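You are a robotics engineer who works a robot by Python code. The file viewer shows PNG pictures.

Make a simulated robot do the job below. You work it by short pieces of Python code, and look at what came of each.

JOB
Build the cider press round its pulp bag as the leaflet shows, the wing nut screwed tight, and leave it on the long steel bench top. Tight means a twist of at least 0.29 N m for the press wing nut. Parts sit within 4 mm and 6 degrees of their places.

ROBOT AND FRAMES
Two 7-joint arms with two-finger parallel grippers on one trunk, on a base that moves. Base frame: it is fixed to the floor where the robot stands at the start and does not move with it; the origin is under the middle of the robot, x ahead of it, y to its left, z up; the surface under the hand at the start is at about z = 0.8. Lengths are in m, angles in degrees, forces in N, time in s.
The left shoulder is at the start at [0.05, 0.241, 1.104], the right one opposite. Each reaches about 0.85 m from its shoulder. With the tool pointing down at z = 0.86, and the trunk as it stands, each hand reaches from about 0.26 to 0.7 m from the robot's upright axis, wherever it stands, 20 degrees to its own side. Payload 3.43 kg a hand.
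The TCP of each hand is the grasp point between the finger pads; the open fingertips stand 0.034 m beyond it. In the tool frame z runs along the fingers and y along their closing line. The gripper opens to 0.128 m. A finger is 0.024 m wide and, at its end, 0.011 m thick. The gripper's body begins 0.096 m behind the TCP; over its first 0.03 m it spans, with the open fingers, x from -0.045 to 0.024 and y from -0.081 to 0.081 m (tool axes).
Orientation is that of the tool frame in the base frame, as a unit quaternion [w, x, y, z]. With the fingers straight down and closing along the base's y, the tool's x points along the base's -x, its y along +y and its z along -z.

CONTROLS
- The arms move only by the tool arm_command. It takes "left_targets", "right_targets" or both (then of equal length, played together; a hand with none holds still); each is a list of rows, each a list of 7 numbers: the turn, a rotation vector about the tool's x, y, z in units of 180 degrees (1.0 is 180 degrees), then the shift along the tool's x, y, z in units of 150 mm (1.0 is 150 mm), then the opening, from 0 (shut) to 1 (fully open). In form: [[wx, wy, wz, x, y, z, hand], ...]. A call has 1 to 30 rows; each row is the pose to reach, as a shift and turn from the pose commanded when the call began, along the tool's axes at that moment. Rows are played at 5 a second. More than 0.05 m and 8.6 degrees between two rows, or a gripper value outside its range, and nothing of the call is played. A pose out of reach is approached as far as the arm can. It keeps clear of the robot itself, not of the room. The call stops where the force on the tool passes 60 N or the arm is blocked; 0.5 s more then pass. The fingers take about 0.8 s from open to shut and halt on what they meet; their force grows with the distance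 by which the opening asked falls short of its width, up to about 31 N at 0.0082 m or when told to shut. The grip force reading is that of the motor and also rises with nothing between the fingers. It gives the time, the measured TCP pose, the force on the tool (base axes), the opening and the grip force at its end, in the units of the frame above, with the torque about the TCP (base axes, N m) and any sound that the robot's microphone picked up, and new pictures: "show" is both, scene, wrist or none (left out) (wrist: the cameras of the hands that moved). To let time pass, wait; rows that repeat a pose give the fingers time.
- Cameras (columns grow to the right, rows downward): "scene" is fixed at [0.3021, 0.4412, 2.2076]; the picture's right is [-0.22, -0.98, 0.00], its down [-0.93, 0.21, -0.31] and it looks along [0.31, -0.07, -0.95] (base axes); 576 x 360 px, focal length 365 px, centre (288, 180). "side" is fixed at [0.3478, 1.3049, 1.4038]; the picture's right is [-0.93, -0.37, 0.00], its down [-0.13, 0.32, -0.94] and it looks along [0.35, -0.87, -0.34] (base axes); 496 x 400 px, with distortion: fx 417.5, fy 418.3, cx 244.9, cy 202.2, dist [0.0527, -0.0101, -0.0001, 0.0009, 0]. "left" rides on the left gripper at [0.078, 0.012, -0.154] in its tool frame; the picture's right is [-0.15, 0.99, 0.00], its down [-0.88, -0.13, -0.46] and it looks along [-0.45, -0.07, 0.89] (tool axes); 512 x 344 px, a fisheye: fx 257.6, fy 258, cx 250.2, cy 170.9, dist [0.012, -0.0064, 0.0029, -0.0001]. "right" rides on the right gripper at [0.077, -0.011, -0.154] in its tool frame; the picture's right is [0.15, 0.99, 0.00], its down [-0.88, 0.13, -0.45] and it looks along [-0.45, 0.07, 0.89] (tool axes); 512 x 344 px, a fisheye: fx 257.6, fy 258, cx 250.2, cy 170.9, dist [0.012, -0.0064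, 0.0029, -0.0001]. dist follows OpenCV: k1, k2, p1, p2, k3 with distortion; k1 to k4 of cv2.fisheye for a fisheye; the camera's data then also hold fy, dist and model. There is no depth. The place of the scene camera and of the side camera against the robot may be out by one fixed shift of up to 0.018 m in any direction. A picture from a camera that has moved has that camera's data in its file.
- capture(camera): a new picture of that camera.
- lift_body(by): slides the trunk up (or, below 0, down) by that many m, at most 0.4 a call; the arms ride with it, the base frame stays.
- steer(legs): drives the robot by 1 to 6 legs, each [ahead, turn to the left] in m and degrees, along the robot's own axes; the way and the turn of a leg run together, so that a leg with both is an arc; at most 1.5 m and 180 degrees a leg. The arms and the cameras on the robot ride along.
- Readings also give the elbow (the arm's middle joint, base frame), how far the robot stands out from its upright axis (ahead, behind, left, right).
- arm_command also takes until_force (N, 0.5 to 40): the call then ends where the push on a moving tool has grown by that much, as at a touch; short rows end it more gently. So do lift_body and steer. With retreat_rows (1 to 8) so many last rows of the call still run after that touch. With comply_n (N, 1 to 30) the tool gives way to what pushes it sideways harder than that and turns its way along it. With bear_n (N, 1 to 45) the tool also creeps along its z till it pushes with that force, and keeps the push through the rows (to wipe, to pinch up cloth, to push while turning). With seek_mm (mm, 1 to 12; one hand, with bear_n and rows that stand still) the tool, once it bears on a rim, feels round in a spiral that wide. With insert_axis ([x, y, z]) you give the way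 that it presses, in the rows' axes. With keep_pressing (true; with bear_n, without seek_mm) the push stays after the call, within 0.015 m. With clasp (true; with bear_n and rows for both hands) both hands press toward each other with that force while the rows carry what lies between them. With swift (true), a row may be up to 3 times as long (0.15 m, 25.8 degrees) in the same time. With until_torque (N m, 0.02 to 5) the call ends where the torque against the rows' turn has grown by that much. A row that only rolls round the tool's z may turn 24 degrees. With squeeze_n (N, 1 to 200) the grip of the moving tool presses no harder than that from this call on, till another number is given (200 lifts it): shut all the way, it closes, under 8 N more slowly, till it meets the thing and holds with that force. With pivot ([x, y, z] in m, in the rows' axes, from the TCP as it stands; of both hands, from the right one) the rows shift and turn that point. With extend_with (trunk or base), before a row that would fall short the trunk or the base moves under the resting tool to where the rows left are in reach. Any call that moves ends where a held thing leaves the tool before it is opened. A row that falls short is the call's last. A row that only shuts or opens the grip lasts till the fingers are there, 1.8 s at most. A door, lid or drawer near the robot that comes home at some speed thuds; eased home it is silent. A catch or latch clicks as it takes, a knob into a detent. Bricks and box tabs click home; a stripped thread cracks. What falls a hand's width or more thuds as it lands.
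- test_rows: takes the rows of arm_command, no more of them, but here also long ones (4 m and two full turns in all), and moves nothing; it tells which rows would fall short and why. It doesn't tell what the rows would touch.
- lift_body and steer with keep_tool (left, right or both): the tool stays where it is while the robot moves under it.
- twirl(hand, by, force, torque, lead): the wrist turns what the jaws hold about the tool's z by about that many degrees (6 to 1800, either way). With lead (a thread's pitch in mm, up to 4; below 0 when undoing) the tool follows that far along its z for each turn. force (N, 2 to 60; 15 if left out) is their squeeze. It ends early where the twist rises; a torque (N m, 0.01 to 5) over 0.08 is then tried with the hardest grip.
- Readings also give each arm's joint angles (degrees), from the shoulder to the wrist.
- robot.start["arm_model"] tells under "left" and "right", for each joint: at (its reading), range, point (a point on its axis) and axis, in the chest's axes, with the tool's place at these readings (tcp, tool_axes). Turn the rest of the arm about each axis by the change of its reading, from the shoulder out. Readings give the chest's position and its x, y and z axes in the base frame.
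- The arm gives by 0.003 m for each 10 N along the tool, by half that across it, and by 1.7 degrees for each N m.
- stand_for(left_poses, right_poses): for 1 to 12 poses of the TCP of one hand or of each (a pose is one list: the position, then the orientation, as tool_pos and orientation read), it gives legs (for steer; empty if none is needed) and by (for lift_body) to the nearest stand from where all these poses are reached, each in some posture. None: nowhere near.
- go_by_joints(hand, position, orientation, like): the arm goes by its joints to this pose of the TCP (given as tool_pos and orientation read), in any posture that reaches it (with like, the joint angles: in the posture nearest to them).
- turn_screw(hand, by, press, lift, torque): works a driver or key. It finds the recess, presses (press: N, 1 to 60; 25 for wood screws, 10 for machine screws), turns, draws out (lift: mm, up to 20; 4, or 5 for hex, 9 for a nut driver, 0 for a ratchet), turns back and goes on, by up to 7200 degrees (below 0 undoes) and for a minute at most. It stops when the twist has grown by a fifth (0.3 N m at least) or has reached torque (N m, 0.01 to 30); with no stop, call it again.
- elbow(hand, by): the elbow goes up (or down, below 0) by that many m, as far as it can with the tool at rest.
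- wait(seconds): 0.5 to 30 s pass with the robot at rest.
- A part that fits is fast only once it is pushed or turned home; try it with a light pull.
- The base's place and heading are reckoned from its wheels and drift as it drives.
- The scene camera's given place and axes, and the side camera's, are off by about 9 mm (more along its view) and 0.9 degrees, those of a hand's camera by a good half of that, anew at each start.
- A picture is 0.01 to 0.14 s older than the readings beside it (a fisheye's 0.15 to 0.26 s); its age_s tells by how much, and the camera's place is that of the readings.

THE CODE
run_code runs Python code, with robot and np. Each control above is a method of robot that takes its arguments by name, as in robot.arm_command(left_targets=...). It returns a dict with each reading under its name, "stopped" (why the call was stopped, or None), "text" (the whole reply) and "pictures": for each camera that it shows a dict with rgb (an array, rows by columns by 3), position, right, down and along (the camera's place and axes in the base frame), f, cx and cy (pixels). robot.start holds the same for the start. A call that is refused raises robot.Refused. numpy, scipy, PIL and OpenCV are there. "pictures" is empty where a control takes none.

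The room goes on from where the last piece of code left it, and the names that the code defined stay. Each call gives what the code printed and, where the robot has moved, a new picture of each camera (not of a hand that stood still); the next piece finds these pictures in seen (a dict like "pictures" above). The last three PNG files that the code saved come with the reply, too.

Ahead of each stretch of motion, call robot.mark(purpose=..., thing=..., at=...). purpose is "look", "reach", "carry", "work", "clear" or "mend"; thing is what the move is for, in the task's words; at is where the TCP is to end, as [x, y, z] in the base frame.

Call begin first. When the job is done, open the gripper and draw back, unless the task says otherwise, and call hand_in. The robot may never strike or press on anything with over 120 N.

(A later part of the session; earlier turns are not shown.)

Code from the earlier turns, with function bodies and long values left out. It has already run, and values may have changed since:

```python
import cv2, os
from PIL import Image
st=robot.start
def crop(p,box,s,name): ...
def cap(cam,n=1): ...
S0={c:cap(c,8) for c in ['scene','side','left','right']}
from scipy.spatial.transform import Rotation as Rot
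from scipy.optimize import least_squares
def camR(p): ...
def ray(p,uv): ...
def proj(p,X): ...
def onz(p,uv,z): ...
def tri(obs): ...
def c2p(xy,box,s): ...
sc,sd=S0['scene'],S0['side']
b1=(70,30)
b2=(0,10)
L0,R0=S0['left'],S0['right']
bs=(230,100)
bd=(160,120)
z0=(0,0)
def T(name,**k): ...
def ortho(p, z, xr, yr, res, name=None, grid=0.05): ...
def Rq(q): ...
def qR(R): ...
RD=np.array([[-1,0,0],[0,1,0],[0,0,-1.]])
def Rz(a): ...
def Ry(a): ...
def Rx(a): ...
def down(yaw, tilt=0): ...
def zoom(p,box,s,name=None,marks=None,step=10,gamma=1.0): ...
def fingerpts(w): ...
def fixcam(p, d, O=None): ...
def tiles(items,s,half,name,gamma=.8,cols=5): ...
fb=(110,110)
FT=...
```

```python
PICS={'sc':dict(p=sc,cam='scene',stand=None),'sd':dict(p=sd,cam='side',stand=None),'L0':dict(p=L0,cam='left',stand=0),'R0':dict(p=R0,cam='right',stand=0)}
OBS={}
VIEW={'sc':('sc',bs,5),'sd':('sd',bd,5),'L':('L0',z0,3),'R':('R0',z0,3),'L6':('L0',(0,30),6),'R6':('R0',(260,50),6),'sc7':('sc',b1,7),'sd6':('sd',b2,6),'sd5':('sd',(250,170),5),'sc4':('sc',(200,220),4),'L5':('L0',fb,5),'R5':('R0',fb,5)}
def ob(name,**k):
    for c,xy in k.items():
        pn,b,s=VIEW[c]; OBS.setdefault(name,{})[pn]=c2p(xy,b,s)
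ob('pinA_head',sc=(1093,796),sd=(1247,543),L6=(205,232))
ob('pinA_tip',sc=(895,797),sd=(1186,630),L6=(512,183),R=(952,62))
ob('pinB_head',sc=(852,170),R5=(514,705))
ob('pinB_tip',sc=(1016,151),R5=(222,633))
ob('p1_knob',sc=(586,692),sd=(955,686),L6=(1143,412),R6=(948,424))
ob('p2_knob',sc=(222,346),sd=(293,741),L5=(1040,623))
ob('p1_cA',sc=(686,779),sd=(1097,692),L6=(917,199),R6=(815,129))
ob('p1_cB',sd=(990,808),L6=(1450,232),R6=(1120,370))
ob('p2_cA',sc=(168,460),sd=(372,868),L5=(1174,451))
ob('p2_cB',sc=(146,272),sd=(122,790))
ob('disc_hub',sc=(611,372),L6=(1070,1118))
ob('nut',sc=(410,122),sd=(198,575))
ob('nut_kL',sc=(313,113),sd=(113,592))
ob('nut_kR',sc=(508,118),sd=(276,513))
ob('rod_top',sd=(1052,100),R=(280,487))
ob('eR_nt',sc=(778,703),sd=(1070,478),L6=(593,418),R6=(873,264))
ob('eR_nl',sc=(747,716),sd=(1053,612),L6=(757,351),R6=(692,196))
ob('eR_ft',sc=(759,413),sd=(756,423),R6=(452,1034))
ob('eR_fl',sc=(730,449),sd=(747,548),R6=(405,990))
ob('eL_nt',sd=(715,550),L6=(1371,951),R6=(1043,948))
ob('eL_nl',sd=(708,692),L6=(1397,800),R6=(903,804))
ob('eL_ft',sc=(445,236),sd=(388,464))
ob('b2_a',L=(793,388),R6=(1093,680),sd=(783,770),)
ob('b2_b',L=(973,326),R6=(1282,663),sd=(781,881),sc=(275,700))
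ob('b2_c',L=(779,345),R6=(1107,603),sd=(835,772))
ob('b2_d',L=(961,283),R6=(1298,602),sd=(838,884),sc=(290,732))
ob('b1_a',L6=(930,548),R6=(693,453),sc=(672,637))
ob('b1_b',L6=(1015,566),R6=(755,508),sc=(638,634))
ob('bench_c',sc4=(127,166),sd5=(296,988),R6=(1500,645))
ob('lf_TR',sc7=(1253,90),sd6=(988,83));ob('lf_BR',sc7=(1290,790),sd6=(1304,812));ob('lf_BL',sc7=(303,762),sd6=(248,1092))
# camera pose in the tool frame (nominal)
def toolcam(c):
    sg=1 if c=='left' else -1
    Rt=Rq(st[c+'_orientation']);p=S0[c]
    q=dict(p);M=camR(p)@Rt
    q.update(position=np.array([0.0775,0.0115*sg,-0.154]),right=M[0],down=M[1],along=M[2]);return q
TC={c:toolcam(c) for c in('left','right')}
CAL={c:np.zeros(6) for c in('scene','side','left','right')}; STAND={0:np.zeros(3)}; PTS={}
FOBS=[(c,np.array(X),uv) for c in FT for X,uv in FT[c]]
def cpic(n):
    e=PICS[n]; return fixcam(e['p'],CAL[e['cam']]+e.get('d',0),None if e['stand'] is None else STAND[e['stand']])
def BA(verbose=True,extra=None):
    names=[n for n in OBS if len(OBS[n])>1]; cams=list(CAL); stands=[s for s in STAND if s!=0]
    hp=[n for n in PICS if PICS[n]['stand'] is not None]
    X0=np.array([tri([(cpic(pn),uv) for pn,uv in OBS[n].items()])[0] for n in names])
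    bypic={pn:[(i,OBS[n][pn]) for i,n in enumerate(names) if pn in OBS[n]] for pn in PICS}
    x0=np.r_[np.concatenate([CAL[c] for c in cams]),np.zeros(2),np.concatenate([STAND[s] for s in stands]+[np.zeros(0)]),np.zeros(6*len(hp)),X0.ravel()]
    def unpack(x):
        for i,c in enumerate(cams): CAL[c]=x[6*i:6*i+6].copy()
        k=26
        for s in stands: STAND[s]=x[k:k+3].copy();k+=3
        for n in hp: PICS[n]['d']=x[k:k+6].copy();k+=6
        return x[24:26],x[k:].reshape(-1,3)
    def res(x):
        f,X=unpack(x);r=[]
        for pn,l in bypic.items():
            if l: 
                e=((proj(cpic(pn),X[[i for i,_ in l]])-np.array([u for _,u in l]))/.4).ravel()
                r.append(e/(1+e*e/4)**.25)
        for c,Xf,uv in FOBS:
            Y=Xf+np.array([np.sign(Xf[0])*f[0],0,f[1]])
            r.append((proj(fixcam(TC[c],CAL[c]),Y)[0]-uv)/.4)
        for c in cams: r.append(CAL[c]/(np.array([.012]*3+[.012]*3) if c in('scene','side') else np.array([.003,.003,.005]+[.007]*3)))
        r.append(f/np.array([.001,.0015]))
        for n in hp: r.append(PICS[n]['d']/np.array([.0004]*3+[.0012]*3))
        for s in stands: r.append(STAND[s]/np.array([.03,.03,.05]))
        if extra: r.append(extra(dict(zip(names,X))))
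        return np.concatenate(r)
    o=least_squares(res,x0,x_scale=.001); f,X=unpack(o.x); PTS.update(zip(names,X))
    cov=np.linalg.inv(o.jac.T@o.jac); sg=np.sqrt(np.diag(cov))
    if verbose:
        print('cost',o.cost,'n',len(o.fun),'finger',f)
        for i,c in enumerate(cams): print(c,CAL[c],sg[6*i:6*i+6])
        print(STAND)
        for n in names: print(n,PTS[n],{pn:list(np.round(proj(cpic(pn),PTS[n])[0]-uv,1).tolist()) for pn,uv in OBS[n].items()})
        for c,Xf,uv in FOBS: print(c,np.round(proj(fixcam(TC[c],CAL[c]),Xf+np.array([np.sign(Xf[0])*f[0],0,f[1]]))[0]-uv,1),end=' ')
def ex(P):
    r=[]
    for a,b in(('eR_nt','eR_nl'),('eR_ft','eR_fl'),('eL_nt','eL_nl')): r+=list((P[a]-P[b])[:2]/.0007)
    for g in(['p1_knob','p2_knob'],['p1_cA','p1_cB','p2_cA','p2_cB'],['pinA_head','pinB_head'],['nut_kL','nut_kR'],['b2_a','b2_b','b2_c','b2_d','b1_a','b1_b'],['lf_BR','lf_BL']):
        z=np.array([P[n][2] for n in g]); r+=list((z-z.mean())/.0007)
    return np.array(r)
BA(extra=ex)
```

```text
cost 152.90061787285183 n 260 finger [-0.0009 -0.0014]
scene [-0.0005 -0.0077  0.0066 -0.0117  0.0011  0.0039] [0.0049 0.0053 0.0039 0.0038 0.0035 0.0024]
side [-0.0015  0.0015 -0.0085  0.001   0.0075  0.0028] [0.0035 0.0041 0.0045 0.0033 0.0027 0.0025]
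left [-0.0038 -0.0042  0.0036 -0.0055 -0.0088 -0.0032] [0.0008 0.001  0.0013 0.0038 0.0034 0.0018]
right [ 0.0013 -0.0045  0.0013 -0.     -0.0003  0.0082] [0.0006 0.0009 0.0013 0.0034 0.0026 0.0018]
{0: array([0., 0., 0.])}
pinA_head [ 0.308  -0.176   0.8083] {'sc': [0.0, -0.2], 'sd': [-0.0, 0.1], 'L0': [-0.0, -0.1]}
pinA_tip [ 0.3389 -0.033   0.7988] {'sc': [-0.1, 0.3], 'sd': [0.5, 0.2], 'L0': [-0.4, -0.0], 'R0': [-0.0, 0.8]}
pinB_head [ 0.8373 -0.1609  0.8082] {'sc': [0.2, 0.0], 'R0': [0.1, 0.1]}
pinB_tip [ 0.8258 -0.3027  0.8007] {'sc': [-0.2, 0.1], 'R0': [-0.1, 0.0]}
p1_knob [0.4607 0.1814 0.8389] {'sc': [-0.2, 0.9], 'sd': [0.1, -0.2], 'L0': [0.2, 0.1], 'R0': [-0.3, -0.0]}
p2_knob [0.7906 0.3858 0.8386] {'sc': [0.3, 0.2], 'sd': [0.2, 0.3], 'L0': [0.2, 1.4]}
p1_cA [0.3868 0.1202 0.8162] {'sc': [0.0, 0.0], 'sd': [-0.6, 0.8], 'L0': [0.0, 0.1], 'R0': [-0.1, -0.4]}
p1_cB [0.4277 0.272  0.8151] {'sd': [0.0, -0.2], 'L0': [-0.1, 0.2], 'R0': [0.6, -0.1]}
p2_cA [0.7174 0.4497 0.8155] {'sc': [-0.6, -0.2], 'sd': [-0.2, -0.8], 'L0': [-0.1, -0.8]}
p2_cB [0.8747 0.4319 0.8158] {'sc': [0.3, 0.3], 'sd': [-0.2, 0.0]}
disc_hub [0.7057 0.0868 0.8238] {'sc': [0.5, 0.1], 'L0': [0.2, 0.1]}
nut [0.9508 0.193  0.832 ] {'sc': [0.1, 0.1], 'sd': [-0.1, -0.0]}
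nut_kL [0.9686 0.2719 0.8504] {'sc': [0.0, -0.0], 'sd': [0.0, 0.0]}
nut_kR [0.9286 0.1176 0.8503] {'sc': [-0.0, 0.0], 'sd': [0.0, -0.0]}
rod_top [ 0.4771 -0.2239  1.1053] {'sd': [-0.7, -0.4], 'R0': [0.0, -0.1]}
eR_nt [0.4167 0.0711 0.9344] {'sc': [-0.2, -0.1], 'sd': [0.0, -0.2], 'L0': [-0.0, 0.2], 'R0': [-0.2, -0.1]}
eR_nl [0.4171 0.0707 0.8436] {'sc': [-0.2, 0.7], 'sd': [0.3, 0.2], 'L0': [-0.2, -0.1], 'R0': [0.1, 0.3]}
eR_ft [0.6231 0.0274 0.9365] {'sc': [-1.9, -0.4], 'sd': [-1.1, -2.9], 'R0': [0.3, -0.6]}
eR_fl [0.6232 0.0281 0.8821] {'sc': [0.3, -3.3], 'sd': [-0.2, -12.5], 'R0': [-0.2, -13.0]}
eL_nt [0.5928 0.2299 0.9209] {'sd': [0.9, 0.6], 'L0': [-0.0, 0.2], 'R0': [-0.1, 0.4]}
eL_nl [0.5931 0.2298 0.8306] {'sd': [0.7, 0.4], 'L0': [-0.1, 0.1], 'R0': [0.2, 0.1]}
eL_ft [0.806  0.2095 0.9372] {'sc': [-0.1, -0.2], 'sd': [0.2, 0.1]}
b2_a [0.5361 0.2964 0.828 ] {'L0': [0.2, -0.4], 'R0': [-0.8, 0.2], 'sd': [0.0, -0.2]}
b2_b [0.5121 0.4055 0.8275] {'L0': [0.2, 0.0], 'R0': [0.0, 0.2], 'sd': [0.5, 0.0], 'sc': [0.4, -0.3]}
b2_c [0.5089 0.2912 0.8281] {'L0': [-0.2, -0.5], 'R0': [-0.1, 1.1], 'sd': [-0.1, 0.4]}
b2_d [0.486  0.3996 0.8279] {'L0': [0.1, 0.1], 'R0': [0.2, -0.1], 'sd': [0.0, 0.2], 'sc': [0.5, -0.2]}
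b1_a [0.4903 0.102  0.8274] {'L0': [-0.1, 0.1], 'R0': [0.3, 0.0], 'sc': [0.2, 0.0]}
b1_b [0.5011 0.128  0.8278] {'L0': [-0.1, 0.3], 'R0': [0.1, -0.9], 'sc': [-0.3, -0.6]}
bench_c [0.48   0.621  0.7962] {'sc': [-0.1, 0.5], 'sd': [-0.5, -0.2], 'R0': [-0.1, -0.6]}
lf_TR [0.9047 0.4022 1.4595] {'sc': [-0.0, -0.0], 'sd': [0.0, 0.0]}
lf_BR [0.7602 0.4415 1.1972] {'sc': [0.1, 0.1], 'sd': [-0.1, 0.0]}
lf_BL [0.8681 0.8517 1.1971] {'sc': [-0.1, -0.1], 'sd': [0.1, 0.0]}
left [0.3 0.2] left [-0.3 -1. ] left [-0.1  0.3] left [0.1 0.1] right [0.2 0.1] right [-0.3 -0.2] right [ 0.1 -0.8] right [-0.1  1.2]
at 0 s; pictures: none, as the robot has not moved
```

```python
del OBS['eR_fl']; del OBS['eR_ft']['R0']
sR=[(790,315),(668,296),(535,326),(422,410),(335,521),(292,652),(295,775),(337,875),(415,945)]
sL=[(543,503),(461,541),(402,608),(380,692),(386,789),(416,889),(476,968),(552,1035),(641,1076)]
for i in range(9): ob('sR%d'%i,R6=sR[i],L6=sL[i])
def ex(P):
    r=[]
    for a,b in(('eR_nt','eR_nl'),('eL_nt','eL_nl')): r+=list((P[a]-P[b])[:2]/.0007)
    for g in(['p1_knob','p2_knob'],['p1_cA','p1_cB','p2_cA','p2_cB'],['pinA_head','pinB_head'],['nut_kL','nut_kR'],['b2_a','b2_b','b2_c','b2_d','b1_a','b1_b'],['lf_BR','lf_BL'],['sR%d'%i for i in range(9)]):
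        z=np.array([P[n][2] for n in g]); r+=list((z-z.mean())/.0005)
    return np.array(r)
BA(False,extra=ex)
for c in CAL: print(c,CAL[c])
for n in PTS: print(n,PTS[n])
S=np.array([PTS['sR%d'%i] for i in range(9)])
def ring(c,r,a,z): a=np.radians(np.atleast_1d(a)); return np.c_[c[0]+r*np.cos(a),c[1]+r*np.sin(a),np.full(len(a),z)]
o=least_squares(lambda x:(ring(x[:2],x[2],x[3]+x[4]*(np.arange(9)-4),0)[:,:2]-S[:,:2]).ravel(),[.52,.05,.09,-102,20]);print(o.x,np.abs(o.fun).max(),S[:,2])
zoom(R0,(70,0,290,200),6,'a.png',gamma=.7);zoom(sd,(310,120,420,250),10,'b.png',gamma=.7);zoom(sc,(405,155,510,255),12,'c.png',gamma=.7);
```

```text
scene [-0.001  -0.0046  0.0097 -0.0104  0.002   0.0051]
side [-0.0022  0.0007 -0.0042 -0.0007  0.0092  0.0023]
left [-0.004  -0.004   0.0037 -0.0045 -0.008  -0.0022]
right [ 0.0011 -0.0044  0.0012  0.0005  0.0007  0.0079]
pinA_head [ 0.3073 -0.1744  0.8085]
pinA_tip [ 0.3383 -0.0327  0.7979]
pinB_head [ 0.8362 -0.1605  0.8085]
pinB_tip [ 0.8226 -0.3009  0.8039]
p1_knob [0.4603 0.1819 0.8387]
p2_knob [0.789  0.3858 0.8386]
p1_cA [0.3864 0.1207 0.8158]
p1_cB [0.4273 0.2724 0.8152]
p2_cA [0.7162 0.4498 0.8154]
p2_cB [0.8731 0.4313 0.8155]
disc_hub [0.7038 0.0879 0.825 ]
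nut [0.9491 0.1924 0.8308]
nut_kL [0.9669 0.271  0.8491]
nut_kR [0.9268 0.1171 0.8491]
rod_top [ 0.4787 -0.2257  1.103 ]
eR_nt [0.4164 0.0716 0.9341]
eR_nl [0.4167 0.0712 0.8431]
eR_ft [0.6208 0.0171 0.922 ]
eR_fl [0.6232 0.0281 0.8821]
eL_nt [0.5925 0.2302 0.9208]
eL_nl [0.5928 0.2302 0.8306]
eL_ft [0.8046 0.2092 0.936 ]
b2_a [0.5357 0.2968 0.828 ]
b2_b [0.5117 0.4058 0.8278]
b2_c [0.5084 0.2916 0.8281]
b2_d [0.4856 0.3999 0.828 ]
b1_a [0.4899 0.1025 0.8277]
b1_b [0.5006 0.1284 0.8278]
bench_c [0.4796 0.6205 0.7971]
lf_TR [0.9034 0.4018 1.4566]
lf_BR [0.7589 0.4413 1.196 ]
lf_BL [0.8667 0.85   1.1961]
sR0 [0.4325 0.0518 0.9373]
sR1 [0.4355 0.0214 0.9371]
sR2 [ 0.448  -0.0068  0.9371]
sR3 [ 0.4695 -0.0267  0.9371]
sR4 [ 0.4965 -0.0393  0.9371]
sR5 [ 0.527  -0.042   0.9375]
sR6 [ 0.556  -0.0338  0.9372]
sR7 [ 0.5809 -0.0167  0.9371]
sR8 [0.5982 0.0089 0.9369]
[   0.5188    0.0443    0.0868 -104.5839   20.0515] 0.0009806872039617087 [0.9373 0.9371 0.9371 0.9371 0.9371 0.9375 0.9372 0.9371 0.9369]
at 0 s; pictures: a.png, b.png, c.png
```

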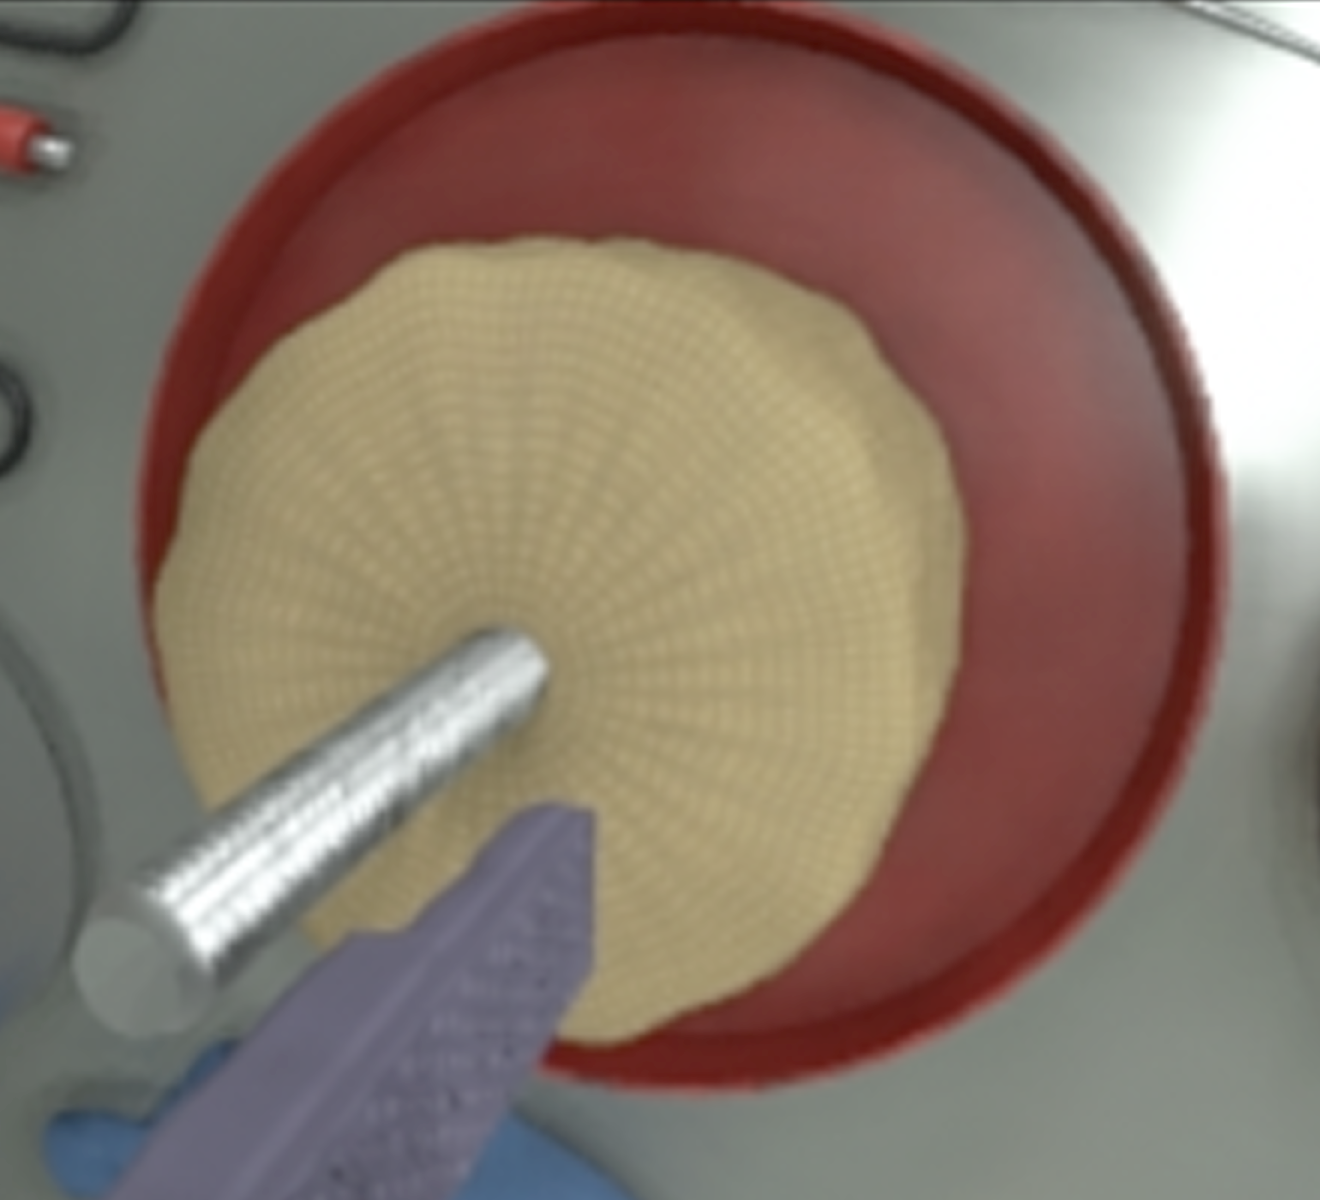

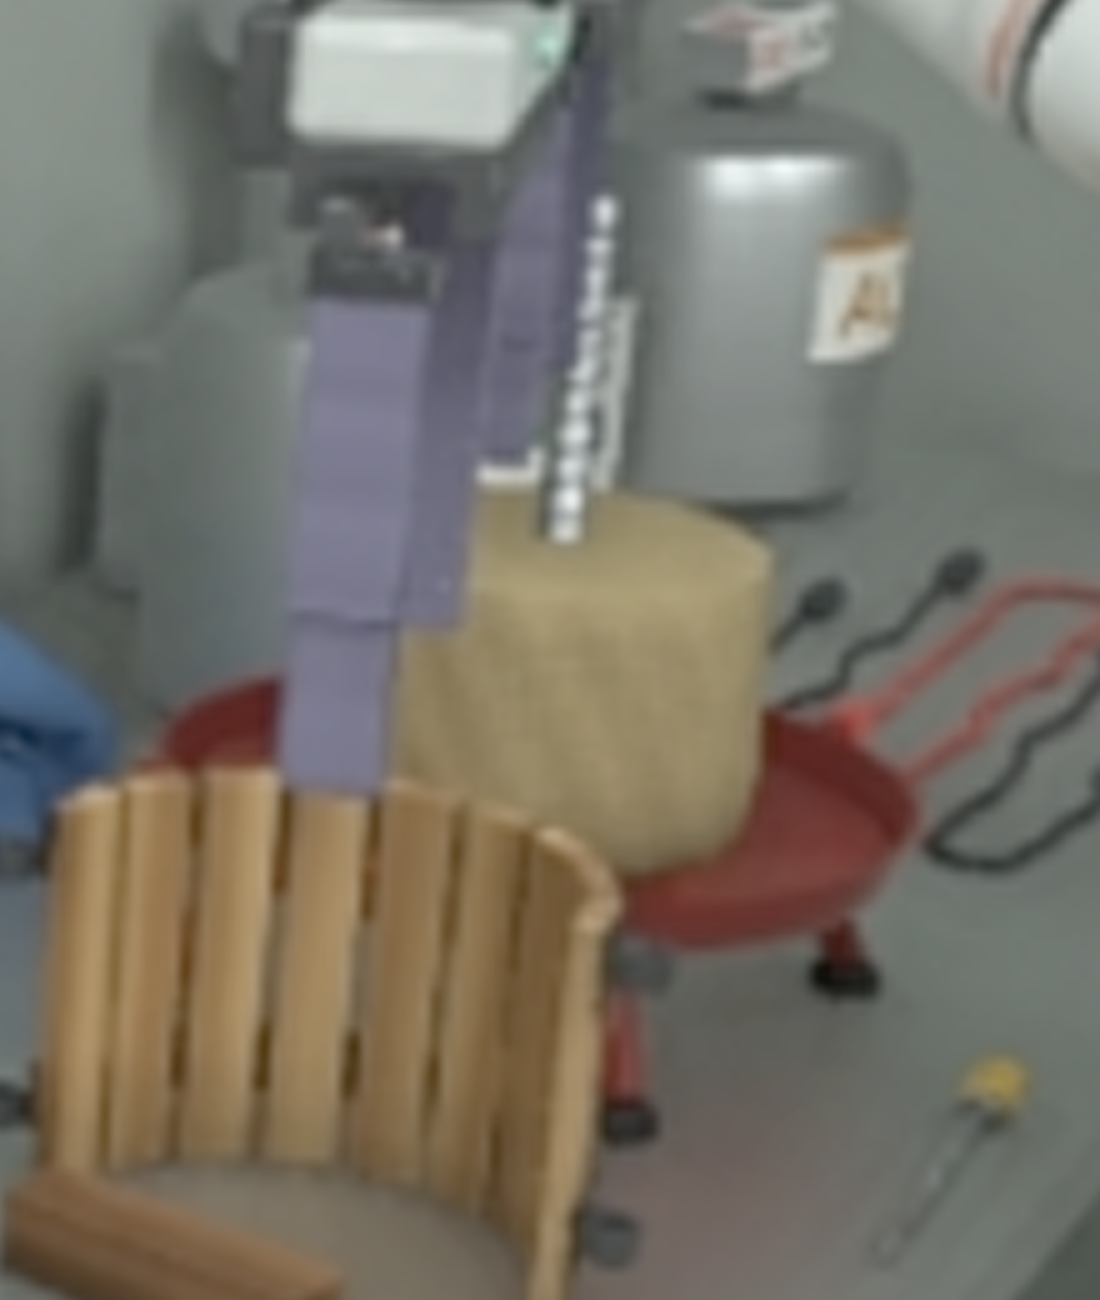

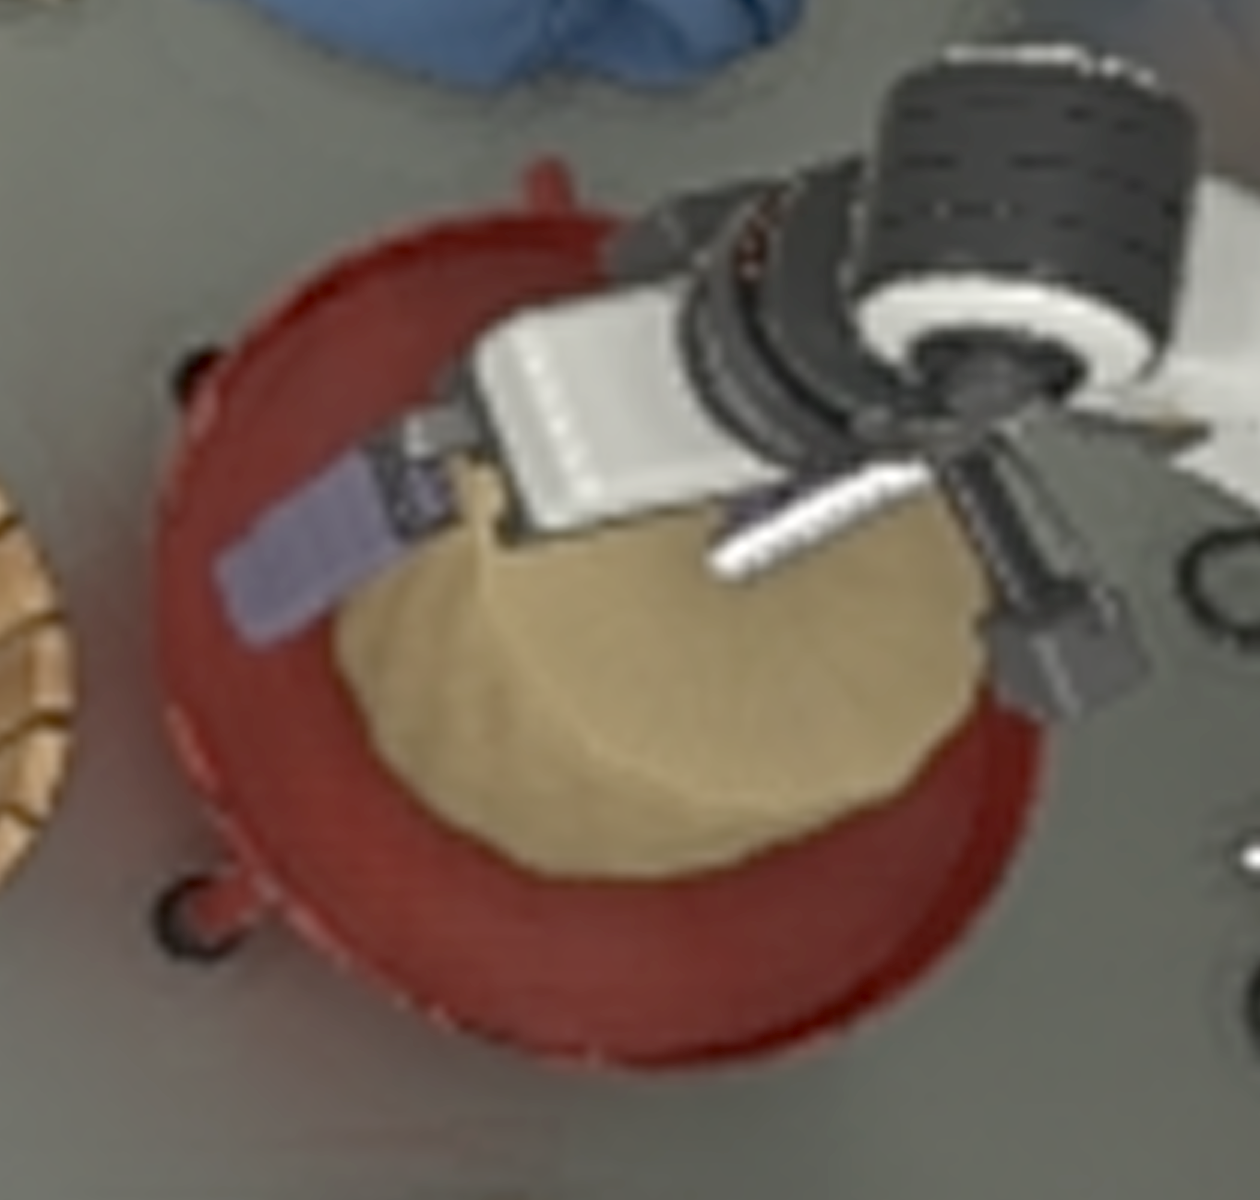

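```python
VIEW.update(Rt=('R0',(70,0),6),sdt=('sd',(310,120),10),sct=('sc',(405,155),12))
def vp(v,pts):
    pn,b,s=VIEW[v]; return cpic(pn),np.array([c2p(q,b,s) for q in pts])
def circ_res(v,pts,c,r,z):
    p,uv=vp(v,pts); C=proj(p,ring(c,r,np.arange(0,360,.5),z))
    out=[]
    for q in uv:
        i=np.argmin(((C-q)**2).sum(1)); t=C[(i+1)%len(C)]-C[i-1]; t/=np.linalg.norm(t)
        out.append((q-C[i])@np.array([-t[1],t[0]]))
    return np.array(out)
rim={'Rt':[(136,520),(160,350),(260,185),(420,60),(900,35),(1090,180),(1200,370),(1231,540),(1190,750),(1080,920),(900,1050),(700,1096),(560,1078)],
     'sct':[(157,600),(200,400),(330,255),(520,207),(200,770),(400,995),(650,1072),(900,1005),(1040,790)],
     'sdt':[(920,812),(850,742),(780,712),(200,705),(270,678)],'L6':[(70,397),(200,437),(300,540),(395,960),(260,1075)]}
flo={'Rt':[(220,380),(300,240),(480,85),(700,35),(900,90),(1080,240),(1170,420),(1188,560),(1150,720),(1040,890),(880,1000),(720,1035)]}
def f(x): return np.concatenate([circ_res(v,l,x[:2],x[2],x[3]) for v,l in rim.items()])
o=least_squares(f,[.48,-.228,.14,.88]);print('rim',o.x,o.fun.round(1)); C0=o.x[:2].copy(); RIM=o.x[2:]
o=least_squares(lambda x:circ_res('Rt',flo['Rt'],C0,x[0],x[1]),[.135,.86]);print('floor',o.x,o.fun.round(1))
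ob('rod_base',Rt=(503,670),sdt=(565,540),sct=(725,565)); ob('rod_top',Rt=(141,975),sdt=(605,198))
for n in('rod_base','rod_top'): print(n,tri([(cpic(pn),uv) for pn,uv in OBS[n].items()]))
p,uv=vp('Rt',[(141,975),(75,960),(207,990),(503,670)])
for z in(1.095,1.1,1.105,1.11): print(z,onz(p,uv[:3],z)[0],np.linalg.norm(np.diff(onz(p,uv[1:3],z),axis=0)))
for z in(.97,.975,.98): print(z,onz(p,uv[3],z))
p,uv=vp('Rt',[(155,600),(195,440),(290,335),(420,245),(600,245),(750,320),(860,430),(915,600),(915,720),(870,880),(760,980),(600,1045),(320,945),(190,770)])
X=onz(p,uv,.975);print('bag r',np.linalg.norm(X[:,:2]-C0,axis=1))
for nm,v,q,z in(('foot1','sct',(200,917),.805),('foot2','sct',(215,388),.805),('foot1','sdt',(628,1120),.803),('foot3','sdt',(845,977),.803),('foot1','L6',(408,486),.805),('spout','sct',(545,160),.85),('spout','sct',(545,160),.83),('spout','sct',(545,160),.81)):
    p,uv=vp(v,[q]);X=onz(p,uv,z)[0];d=X[:2]-C0;print(nm,v,X,np.hypot(*d),np.degrees(np.arctan2(d[1],d[0])))
```

```text
rim [ 0.4808 -0.2299  0.1384  0.8804] [-0.1  0.9 -0.4 -1.4  0.1 -0.1  0.3  0.6 -0.1 -0.7 -0.2  0.6  0.3 -1.3 -1.1 -0.2 -0.4 -1.2 -0.7 -0.4  0.4  0.3  0.2  0.8  1.   0.2  0.7 -0.7  1.3  2.3 -0.1
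  0.4]
floor [0.1293 0.8621] [ 0.2 -1.3 -0.5  0.2 -0.6 -0.5  0.3  0.9  0.  -0.1  0.6  0.7]
rod_base (array([ 0.4769, -0.226 ,  0.9772]), [array([ 1.4, -1.7]), array([-0.4, -0.1]), array([ 0.4, -0.2])])
rod_top (array([ 0.4759, -0.2242,  1.1041]), [array([-0.5, -0.3]), array([ 0.5, -3.2])])
1.095 [ 0.4833 -0.2312  1.095 ] 0.01834635337722796
1.1 [ 0.4805 -0.2278  1.1   ] 0.01768626106997135
1.105 [ 0.4777 -0.2243  1.105 ] 0.017026168762714768
1.11 [ 0.4748 -0.2209  1.11  ] 0.016366076455458213
0.97 [[ 0.481  -0.2302  0.97  ]]
0.975 [[ 0.4795 -0.2284  0.975 ]]
0.98 [[ 0.4781 -0.2266  0.98  ]]
bag r [0.0727 0.0745 0.0736 0.0782 0.0783 0.0779 0.079  0.0772 0.0766 0.0778 0.0749 0.075  0.0696 0.0701]
foot1 sct [ 0.4286 -0.1117  0.805 ] 0.12921164253607215 113.85834787375298
foot2 sct [ 0.595  -0.1752  0.805 ] 0.1266340370514162 25.586459161376503
foot1 sdt [ 0.4243 -0.1088  0.803 ] 0.1335838954489986 115.0475528398404
foot3 sdt [ 0.3616 -0.2768  0.803 ] 0.12812138209644908 -158.5304401127768
foot1 L6 [ 0.4274 -0.1089  0.805 ] 0.13222036390469333 113.8150190042573
spout sct [ 0.6355 -0.2863  0.85  ] 0.16458710426540202 -20.040431759135004
spout sct [ 0.6403 -0.297   0.83  ] 0.1730209910096066 -22.843913564400946
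spout sct [ 0.6451 -0.3078  0.81  ] 0.1818301450100723 -25.381356752345333
at 0 s; pictures: none, as the robot has not moved
```

```python
AM=st['arm_model']
def rv(a,th):
    K=np.array([[0,-a[2],a[1]],[a[2],0,-a[0]],[-a[1],a[0],0]]);return np.eye(3)+np.sin(th)*K+(1-np.cos(th))*K@K
_AM={}
for h,m in AM.items():
    A=np.array(m['axis']);A/=np.linalg.norm(A,axis=1,keepdims=True)
    u_,s_,v_=np.linalg.svd(np.array(m['tool_axes']).T)
    _AM[h]=(np.array(m['at']),np.array(m['point']),A,np.array(m['tcp']),u_@v_,np.array(m['range']))
def fk(h,q):
    at,Pn,A,tcp,Rt,rg=_AM[h];R=np.eye(3);t=np.zeros(3);ps=[];ax=[]
    for i in range(7):
        ps.append(R@Pn[i]+t);ax.append(R@A[i])
        Ri=rv(A[i],np.radians(q[i]-at[i])); t=t+R@(Pn[i]-Ri@Pn[i]); R=R@Ri
    return R@tcp+t,R@Rt,np.array(ps),np.array(ax)
def ik(h,p,R,q0,it=60):
    rg=_AM[h][5];q=np.array(q0,float)
    for k in range(it):
        t,Rc,ps,ax=fk(h,q);e=np.r_[p-t,.25*Rot.from_matrix(R@Rc.T).as_rotvec()]
        if np.linalg.norm(e)<2e-4: break
        J=np.vstack([np.cross(ax,t-ps).T,.25*ax.T]);w=np.ones(7)
        for _ in range(2):
            Jw=J*w;dq=np.degrees(w*(Jw.T@np.linalg.solve(Jw@Jw.T+2e-4*np.eye(6),e)))
            w[((q<=rg[:,0]+2.01)&(dq<0))|((q>=rg[:,1]-2.01)&(dq>0))]=0
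        dq*=min(1,25/max(np.abs(dq).max(),1e-9));q=np.clip(q+dq,rg[:,0]+2,rg[:,1]-2)
    return q,np.linalg.norm(e)
def tochest(S,p,R):
    Z=Rz(S[2]);return Z.T@(np.array(p)-np.array([S[0],S[1],S[3]])),Z.T@R
t,R,ps,ax=fk('left',_AM['left'][0]);print(np.linalg.norm(ps[3]-ps[1]),np.linalg.norm(ps[5]-ps[3]))
for e in (2,10,20,30,40,144):
    q=_AM['left'][0].copy();q[3]=e;ps=fk('left',q)[2];print(e,np.linalg.norm(ps[5]-ps[1]))
sdc,scc=cpic('sd'),cpic('sc')
# robot body outline from the side picture, on planes y=const
for nm,q,y in(('hip front',(1105,320),0.05),('thigh R',(1040,750),-.1),('knee R front',(893,900),-.08),('knee R centre',(990,930),-.06),('thigh L',(1080,1000),.15),('knee L',(903,1090),.1)):
    d=ray(sdc,c2p(q,(250,170),5))[0];o=sdc['position'];print(nm,o+d*(y-o[1])/d[1])
E=onz(scc,[c2p(q,(200,220),4) for q in[(127,166),(480,177),(760,188),(900,194)]],.797);print(E)
Bk=onz(scc,[c2p(q,bs,5) for q in[(200,97),(700,106),(1400,128),(440,97),(900,102)]],.797);print(Bk)
NB=np.array([np.cos(np.radians(-14.7)),np.sin(np.radians(-14.7)),0]);UB=np.array([-NB[1],NB[0],0]);V0=PTS['bench_c']@NB
print(E@NB-V0,Bk@NB-V0,V0)
uvb=lambda p:(round(float(p[:2]@UB[:2]),3),round(float(p[:2]@NB[:2]-V0),3))
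for n in('pinA_head','pinB_head','p1_knob','p2_knob','nut','disc_hub','rod_top'):print(n,uvb(PTS[n]))
print('shelf',uvb(np.array([.737,.419])))
L0c=cpic('L0')
print(tri([(L0c,c2p((268,20),(0,30),6)),(sdc,c2p((1085,600),(250,170),5))]))
```

```text
0.31065410024656037 0.3006670251291285
2 0.6106120528876563
10 0.611178061322361
20 0.6077005036292271
30 0.5995992447478333
40 0.5869359924634531
144 0.22682088156187086
hip front [0.1533 0.05   0.9079]
thigh R [ 0.1185 -0.1     0.5292]
knee R front [ 0.1931 -0.08    0.3964]
knee R centre [ 0.134  -0.06    0.4055]
thigh L [0.1159 0.15   0.5262]
knee L [0.19   0.1    0.3888]
[[ 0.4811  0.6193  0.797 ]
 [ 0.3968  0.2982  0.797 ]
 [ 0.3282  0.0451  0.797 ]
 [ 0.2936 -0.0809  0.797 ]]
[[ 1.0287  0.355   0.797 ]
 [ 0.9252 -0.0574  0.797 ]
 [ 0.7726 -0.629   0.797 ]
 [ 0.983   0.1559  0.797 ]
 [ 0.8907 -0.2243  0.797 ]]
[ 0.0017  0.0017 -0.0004 -0.0019] [0.5985 0.603  0.6005 0.6048 0.612 ] 0.30646866543966134
pinA_head (-0.091, 0.035)
pinB_head (0.057, 0.543)
p1_knob (0.293, 0.093)
p2_knob (0.573, 0.359)
nut (0.427, 0.563)
disc_hub (0.264, 0.352)
rod_top (-0.097, 0.214)
shelf (0.592, 0.3)
(array([ 0.0826, -0.4744,  0.4357]), [array([-3.6, -8.2]), array([-10.2,   0.8])])
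at 0 s; pictures: none, as the robot has not moved
```

```python
X,e=tri([(scc,c2p((988,207),(200,220),4)),(sdc,c2p((793,822),(250,170),5))]);print('board corner',X,uvb(X),e)
zs=X[2]
for nm,q,z in(('tray front corner',(685,885),zs+.03),('tray corner2',(742,790),zs+.03),('bowl',(830,665),zs+.09),('blue knob',(465,940),zs+.15),('shelf edge',(860,735),zs-.02),('bench far leg',(925,690),0.0)):
    X=onz(sdc,c2p(q,(250,170),5),z)[0];print(nm,X,uvb(X))
X=onz(L0c,c2p((268,20),(0,30),6),0)[0];print('rack foot',X,uvb(X))
def W(u,v,z=0): return UB*u+NB*(v+V0)+np.array([0,0,z])
rng=np.random.default_rng(0)
def best(h,S,p,R,n=8):
    pc,Rc=tochest(S,p,R);rg=_AM[h][5];out=[]
    for k in range(n):
        q0=_AM[h][0]+(rng.normal(size=7)*35 if k else 0);q0=np.clip(q0,rg[:,0]+5,rg[:,1]-5)
        q,e=ik(h,pc,Rc,q0)
        if e<1e-3:
            el=Rz(S[2])@fk(h,q)[2][3]+np.array([S[0],S[1],S[3]])
            out.append((np.min(np.minimum(q-rg[:,0],rg[:,1]-q)),q.round(),el))
    if not out: return None
    out=[o for o in out if o[2][2]>1.0] or out
    return max(out,key=lambda o:o[0])
def tipat(p,R,d=.034): return np.array(p)-R[:,2]*d
S=(0.055,0,-65,1.1035)
KP=[('H2','left',(.707,.306,.916),down(-6)),('H2far','left',(.561,-.261,.98),down(-111)),('H2far hi','left',(.60,-.23,1.04),down(-100)),
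('pinB','left',(.836,-.16,.803),down(-95.5,45)),('pinB2','left',(.836,-.16,.803),down(84.5,-45)),
('eyeL','left',(.519,-.13,1.15),down(70,-45)),('eyeL lo','left',(.519,-.13,1.0),down(70,-45)),
('eyeL b','left',(.519,-.13,1.15),down(-20,-45)),('eyeL c','left',(.519,-.13,1.15),down(25,-45)),
('pinA','right',(.307,-.174,.803),down(77.6,45)),('pinA2','right',(.307,-.174,.803),down(-102.4,-45)),('eyeR','right',(.441,-.328,1.15),down(200,-45)),
('p1','left',(.46,.182,.818),down(-15)),('p1t','left',(.46,.182,.818),down(60,-20)),('p2','left',(.789,.386,.818),down(35,12)),
('B1','left',(.545,.09,.803),down(-22)),('B2','left',(.51,.348,.803),down(102)),('B3','left',(.66,.45,.803),down(50)),('B4','left',(.915,.27,.803),down(77,45)),
('disc','left',(.704,.088,.81),down(0)),('nut','left',(.949,.192,.815),down(10,30)),('rod','left',(.48,-.229,1.12),down(-50))]
for n,h,p,R in KP:
    for dz in(0,.12,-.1):
        b=best(h,S[:3]+(S[3]+dz,),tipat(p,R),R)
        if b is not None: break
    print(n,dz,b)
```

```text
board corner [ 0.2447 -0.4041  0.2168] (-0.329, 0.033) [array([0. , 0.1]), array([-0.1, -0. ])]
tray front corner [ 0.3271 -0.2405  0.2468] (-0.15, 0.071)
tray corner2 [ 0.2891 -0.3906  0.2468] (-0.304, 0.072)
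bowl [ 0.226  -0.5269  0.3068] (-0.452, 0.046)
blue knob [0.4703 0.041  0.3668] (0.159, 0.138)
shelf edge [ 0.1866 -0.5958  0.1968] (-0.529, 0.025)
bench far leg [ 0.0913 -1.0275  0.    ] (-0.971, 0.043)
rack foot [-0.0208 -0.8647  0.    ] (-0.842, -0.107)
H2 0 (np.float64(19.468049280344502), array([106.,  55.,  73.,  81., -98., -96., -79.]), array([0.5997, 0.027 , 1.1542]))
H2far 0 (np.float64(21.15299818319515), array([ 134.,   57., -123.,   96.,  113.,  -94.,  -14.]), array([0.5811, 0.0377, 1.2221]))
H2far hi 0 (np.float64(10.712532584281831), array([ 150.,   55., -136.,   88.,  119.,  -98.,  -14.]), array([0.5643, 0.0639, 1.2576]))
pinB 0 (np.float64(13.64294148776736), array([ 62.,  85., -83.,  49., 150., -62., -88.]), array([0.5914, 0.1461, 1.0822]))
pinB2 0 (np.float64(38.98140359208183), array([ 13.,  77., -13.,  49., 125., -69., 101.]), array([0.5829, 0.152 , 1.0378]))
eyeL 0 (np.float64(15.23878310727767), array([ 79., 110., -32., 112., 138., -90., 157.]), array([0.5232, 0.264 , 1.1393]))
eyeL lo 0 (np.float64(15.796842050980985), array([110., 122., -82., 128., 124., -79., 146.]), array([0.4834, 0.2989, 1.0567]))
eyeL b -0.1 None
eyeL c 0 (np.float64(3.4116413492528466), array([  15.,  114.,    3.,   86.,  161., -106.,  102.]), array([0.5439, 0.1892, 1.2332]))
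pinA 0 (np.float64(28.838033128360017), array([ 76.,   6., -93.,  86., -61.,  67., 107.]), array([-0.0261, -0.4243,  1.025 ]))
pinA2 0 (np.float64(28.873195545430008), array([ 72.,   6., -88.,  86., -66.,  70., -71.]), array([-0.0284, -0.4198,  1.0077]))
eyeR 0 (np.float64(26.32615735651298), array([118.,   3., -84.,  68., -54.,  63., -17.]), array([-0.0247, -0.3952,  1.2489]))
p1 0.12 (np.float64(4.298062284359503), array([  56.,  142., -127.,  140.,   56.,  -33.,   57.]), array([0.3961, 0.3237, 1.3454]))
p1t 0.12 (np.float64(4.660763522894541), array([  57.,  142., -129.,  122.,  126.,  -30.,   61.]), array([0.3909, 0.3273, 1.3417]))
p2 0 (np.float64(17.331421050558674), array([125., 130., -84.,  64.,  49., -97.,  26.]), array([0.4584, 0.3   , 1.0013]))
B1 0 (np.float64(5.640862011196646), array([  97.,  140., -100.,  138.,   83.,  -90.,   41.]), array([0.3933, 0.3496, 1.0739]))
B2 0 (np.float64(2.2605586270893525), array([  -1.,  135., -125.,  115.,   46.,   35., -170.]), array([0.5009, 0.163 , 1.31  ]))
B3 0 (np.float64(6.755784631056571), array([  72.,  140., -109.,   64.,  118.,  -70.,   32.]), array([0.3958, 0.3429, 1.1689]))
B4 0 (np.float64(36.87471946115282), array([  78.,   84., -109.,   39.,   68.,  -78.,  106.]), array([0.5923, 0.1439, 1.0871]))
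disc 0 (np.float64(27.26890216630656), array([ 90., 120., -94., 103.,  89., -86.,  48.]), array([0.4899, 0.2982, 1.1014]))
nut 0 (np.float64(36.40622162899777), array([ 112.,  111., -110.,   65.,   66.,  -62.,   35.]), array([0.5289, 0.2566, 1.063 ]))
rod 0 (np.float64(12.0302646996482), array([ 158.,   46., -129.,   94.,  133., -103.,   52.]), array([0.5273, 0.0568, 1.3093]))
at 0 s; pictures: none, as the robot has not moved
```

```python
from scipy.spatial.transform import Slerp
LAST={k:v for k,v in st.items() if k!='pictures'}
CMD={h:[np.array(st[h+'_tool_pos']),Rq(st[h+'_orientation']),1.0] for h in('left','right')}
CMD['left'][1]=RD.copy();CMD['right'][1]=RD.copy()
CUR=0   # current stand; all poses below are in the world (start) frame and are mapped through STAND[CUR]
def w2r(p,R=None):
    O=STAND[CUR];Z=Rz(np.degrees(O[2]));q=Z.T@(np.array(p,float)-np.array([O[0],O[1],0]))
    return q if R is None else (q,Z.T@R)
def r2w(p,R=None):
    O=STAND[CUR];Z=Rz(np.degrees(O[2]));q=Z@np.array(p,float)+np.array([O[0],O[1],0])
    return q if R is None else (q,Z@R)
def meas(h): return r2w(LAST[h+'_tool_pos'],Rq(LAST[h+'_orientation']))
def cmdw(h): return r2w(CMD[h][0],CMD[h][1])
def ang(A,B): return np.degrees(np.linalg.norm(Rot.from_matrix(A.T@B).as_rotvec()))
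def plan(h,wps,sm=1.6,start=None):
    # wps: (pos,R,opening m or None,speed m/s[,deg/s]) in the world frame -> poses at 5 Hz, corners rounded, eased
    p,R=cmdw(h) if start is None else start[:2]; g=CMD[h][2] if start is None else start[2]
    Ps,Rs,Gs,Ts=[p],[R],[g],[0.]
    for w in wps:
        p=Ps[-1] if w[0] is None else np.array(w[0],float);R=Rs[-1] if w[1] is None else w[1];g=Gs[-1] if w[2] is None else min(1,w[2]/.128)
        Ts.append(Ts[-1]+max(np.linalg.norm(p-Ps[-1])/w[3],ang(Rs[-1],R)/(w[4] if len(w)>4 else 40),.05));Ps.append(p);Rs.append(R);Gs.append(g)
    dt=.02;n=int(round(sm*.2/dt));N=int(np.ceil((Ts[-1]+n*dt)/.2-1e-9));sc_=(N*.2-n*dt)/Ts[-1];Ts=np.array(Ts)*sc_
    t=np.clip(np.arange(-n,N*10+1)*dt,0,Ts[-1])
    Pd=np.c_[[np.interp(t,Ts,np.array(Ps)[:,i]) for i in range(3)]].T;Gd=np.interp(t,Ts,Gs)
    Qd=Slerp(Ts,Rot.from_matrix(np.array(Rs)))(t).as_quat()
    for i in range(1,len(Qd)):
        if Qd[i]@Qd[i-1]<0: Qd[i]*=-1
    out=[]
    for k in range(1,N+1):
        s=slice(k*10,k*10+n+1);q=Qd[s].mean(0)
        out.append((Pd[s].mean(0),Rot.from_quat(q/np.linalg.norm(q)).as_matrix(),float(np.clip(Gd[s].mean(),0,1))))
    return out
def rows(h,poses):
    p0,R0_,_=CMD[h];o=[]
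    for p,R,g in poses:
        p,R=w2r(p,R);o.append([float(v) for v in np.r_[Rot.from_matrix(R0_.T@R).as_rotvec()/np.pi,R0_.T@(p-p0)/.15,g]])
    return o
def upd(r):
    LAST.update({k:v for k,v in r.items() if k!='pictures'})
def resync(h): CMD[h][0]=np.array(LAST[h+'_tool_pos']);CMD[h][1]=Rq(LAST[h+'_orientation'])
def rep(h):
    p,R=meas(h);pc,Rc=cmdw(h)
    print(h,'t',LAST['t'],'p',p,'err mm',((p-pc)*1e3).round(1),'deg',np.degrees(Rot.from_matrix(R@Rc.T).as_rotvec()).round(1),'F',LAST[h+'_wrist_force'],'T',LAST[h+'_torque'],'w',LAST[h+'_gripper_width'],'gf',LAST[h+'_finger_force'],'\n   q',LAST[h+'_joint angles'],'elbow',r2w(LAST[h+'_elbow']))
def play(left=None,right=None,quiet=False,**kw):
    D={h:list(v) for h,v in(('left',left),('right',right)) if v}
    n=max(len(v) for v in D.values())
    for v in D.values(): v+= [v[-1]]*(n-len(v))
    parts=int(np.ceil(n/30));m=int(np.ceil(n/parts))
    for i in range(0,n,m):
        r=robot.arm_command(**{h+'_targets':rows(h,v[i:i+m]) for h,v in D.items()},**kw);upd(r)
        for h,v in D.items():
            p,R,g=v[i:i+m][-1];CMD[h]=list(w2r(p,R))+[g]
            if r['stopped'] or any(k in kw for k in('bear_n','comply_n')): resync(h)
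        extra=[l for l in r['text'].split('\n') if l.split(':')[0] not in st]
        if r['stopped'] or extra: print('STOP',r['stopped'],extra)
        if r['stopped']: break
    if not quiet:
        for h in D: rep(h)
    return r
def test(left=None,right=None):
    D={h:list(v) for h,v in(('left',left),('right',right)) if v};n=max(len(v) for v in D.values())
    for v in D.values(): v+= [v[-1]]*(n-len(v))
    idx=np.unique(np.linspace(0,n-1,min(n,30)).round().astype(int))
    r=robot.test_rows(**{h+'_targets':rows(h,[v[i] for i in idx]) for h,v in D.items()});print(n,'rows:',r['text']);return r
def grip(h,w,n=1,**kw):
    p,R=cmdw(h);return play(**{h:[(p,R,min(1,w/.128))]*n},**kw)
def mark(pu,th,p): robot.mark(purpose=pu,thing=th,at=[float(v) for v in w2r(p)])
def snap(h,name,n=3):
    p=cap(h,n);PICS[name]=dict(p=p,cam=h,stand=CUR if h in('left','right') else None)
    if h in('left','right'): PICS[name]['tool']=(np.array(LAST[h+'_tool_pos']),Rq(LAST[h+'_orientation']))
    return cpic(name)
Z3=np.array([0,0,1.])
def dirv(a): return np.array([np.cos(np.radians(a)),np.sin(np.radians(a)),0])
H1c=np.array([.5188,.0443,0]);H1a=-104.6;RS=.0868
g1=H1c+RS*dirv(H1a)+Z3*(.937-.021+.033)
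pl=plan('right',[(g1+[0,0,.075],down(H1a+90),.045,.18),(g1,None,.04,.1)])
test(right=pl)
mark('reach','basket half',g1)
r=play(right=pl)
print(r['text'])
snap('right','R1');
```

```text
9 rows: every row is in reach
STOP None ["right joints allow a turn about the tool's z of: [300.0, -70.0]"]
right t 2.2 p [ 0.4965 -0.0415  0.9491] err mm [-0.4 -1.8  0.1] deg [ 0.1 -0.   0.2] F [0.7, -0.4, -0.5] T [-0.01, -0.02, 0.01] w 0.041 gf 0.0 
   q [103.0, 15.0, -94.2, 79.0, -77.4, 91.5, -101.8] elbow [ 0.3437 -0.3034  1.1728]
t: 2.2
left_tool_pos: [0.4738, 0.2897, 1.111]
left_orientation: [0.0, -0.001, 1.0, -0.001]
left_wrist_force: [-0.1, 0.0, 0.0]
left_torque: [-0.05, 0.01, 0.01]
left_gripper_width: 0.128
left_finger_force: 0.0
left_joint angles: [123.6, 45.3, -96.2, 81.0, 111.3, -110.9, 38.6]
left_elbow: [0.2466, 0.4487, 1.2314]
right_tool_pos: [0.4965, -0.0415, 0.9491]
right_orientation: [0.0, 0.125, 0.992, 0.001]
right_wrist_force: [0.7, -0.4, -0.5]
right_torque: [-0.01, -0.02, 0.01]
right_gripper_width: 0.041
right_finger_force: 0.0
right_joint angles: [103.0, 15.0, -94.2, 79.0, -77.4, 91.5, -101.8]
right_elbow: [0.3437, -0.3034, 1.1728]
right joints allow a turn about the tool's z of: [300.0, -70.0]
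trunk travel left (down, up): [-0.275, 0.126]
robot x, y, heading: [0.0015, 0.0009, -0.1]
stands out: [0.545, 0.28, 0.512, 0.364]
chest position: [0.0002, 0.0001, 1.1052]
chest axes: [[1.0, 0.0, 0.0], [0.0, 1.0, 0.0], [0.0, 0.0, 1.0]]
at 2 s; pictures: scene, right, side
```

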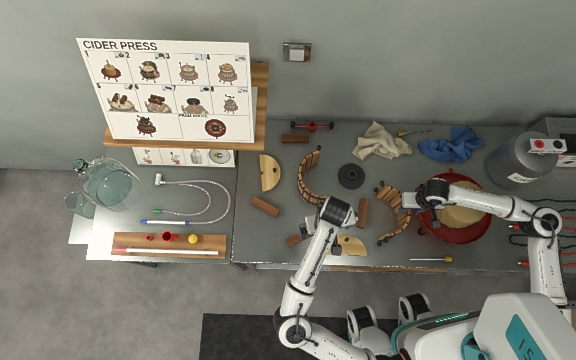

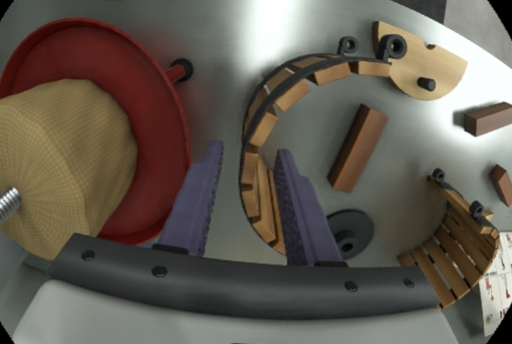

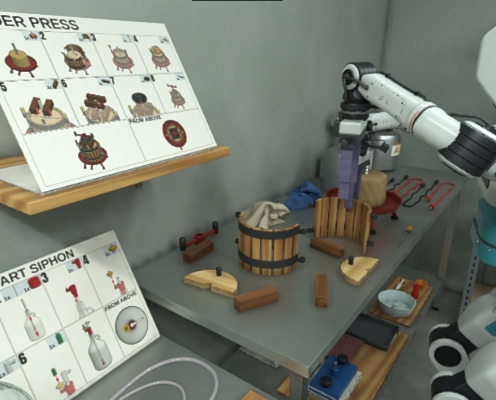

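```python
HM=dict(rs=.0868,t=.009,w=.027,H=.139,re=.106,ro=.0095,rh=.0048,ez=(.136,.045,.123,.032),eh=.012)
def seg(a,b,n=6): return np.linspace(a,b,n)
def half_curves(M=HM):
    # half frame: origin on the axis at the bottom, apex along +x; the high eyes are at -y
    C=[]
    for i in range(9):
        a=(i-4)*20;r=dirv(a);t=dirv(a+90);c=r*M['rs']+Z3*M['H']
        q=[c+s1*r*M['t']/2+s2*t*M['w']/2 for s1,s2 in((1,1),(1,-1),(-1,-1),(-1,1))]
        for k in range(4): C.append(('s%d_%d'%(i,k),seg(q[k],q[(k+1)%4],8 if k%2==0 else 4)))
    for nm,y,z in(('hiT',-1,M['ez'][0]),('hiB',-1,M['ez'][1]),('loT',1,M['ez'][2]),('loB',1,M['ez'][3])):
        C.append((nm+'o',ring((0,y*M['re']),M['ro'],np.arange(0,361,15),z)));C.append((nm+'h',ring((0,y*M['re']),M['rh'],np.arange(0,361,20),z)))
    return C
def xf(C,p,R): return [(n,X@R.T+p) for n,X in C]
def show(pic,C,box,s,name=None,gamma=.75,col=(0,255,0)):
    im=zoom(pic,box,s,gamma=gamma)
    for n,X in C:
        uv=proj(pic,X);q=((uv-np.array(box[:2]).astype(int)+.5)*s-.5)
        if np.abs(q).max()<2e4: cv2.polylines(im,[np.round(q*16).astype(np.int32)],False,col,1,cv2.LINE_AA,4)
    if name: Image.fromarray(im).save(name)
    return im
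ZB=.798
C=xf(half_curves(),H1c+Z3*ZB,Rz(H1a))
show(cpic('R1'),C,(220,20,430,200),7,'a.png');show(cpic('R0'),C,(280,60,430,240),7,'b.png');
zoom(cpic('R1'),(0,10,220,270),5,'c.png',gamma=.75);
```

```text
at 2 s; pictures: a.png, b.png, c.png
```

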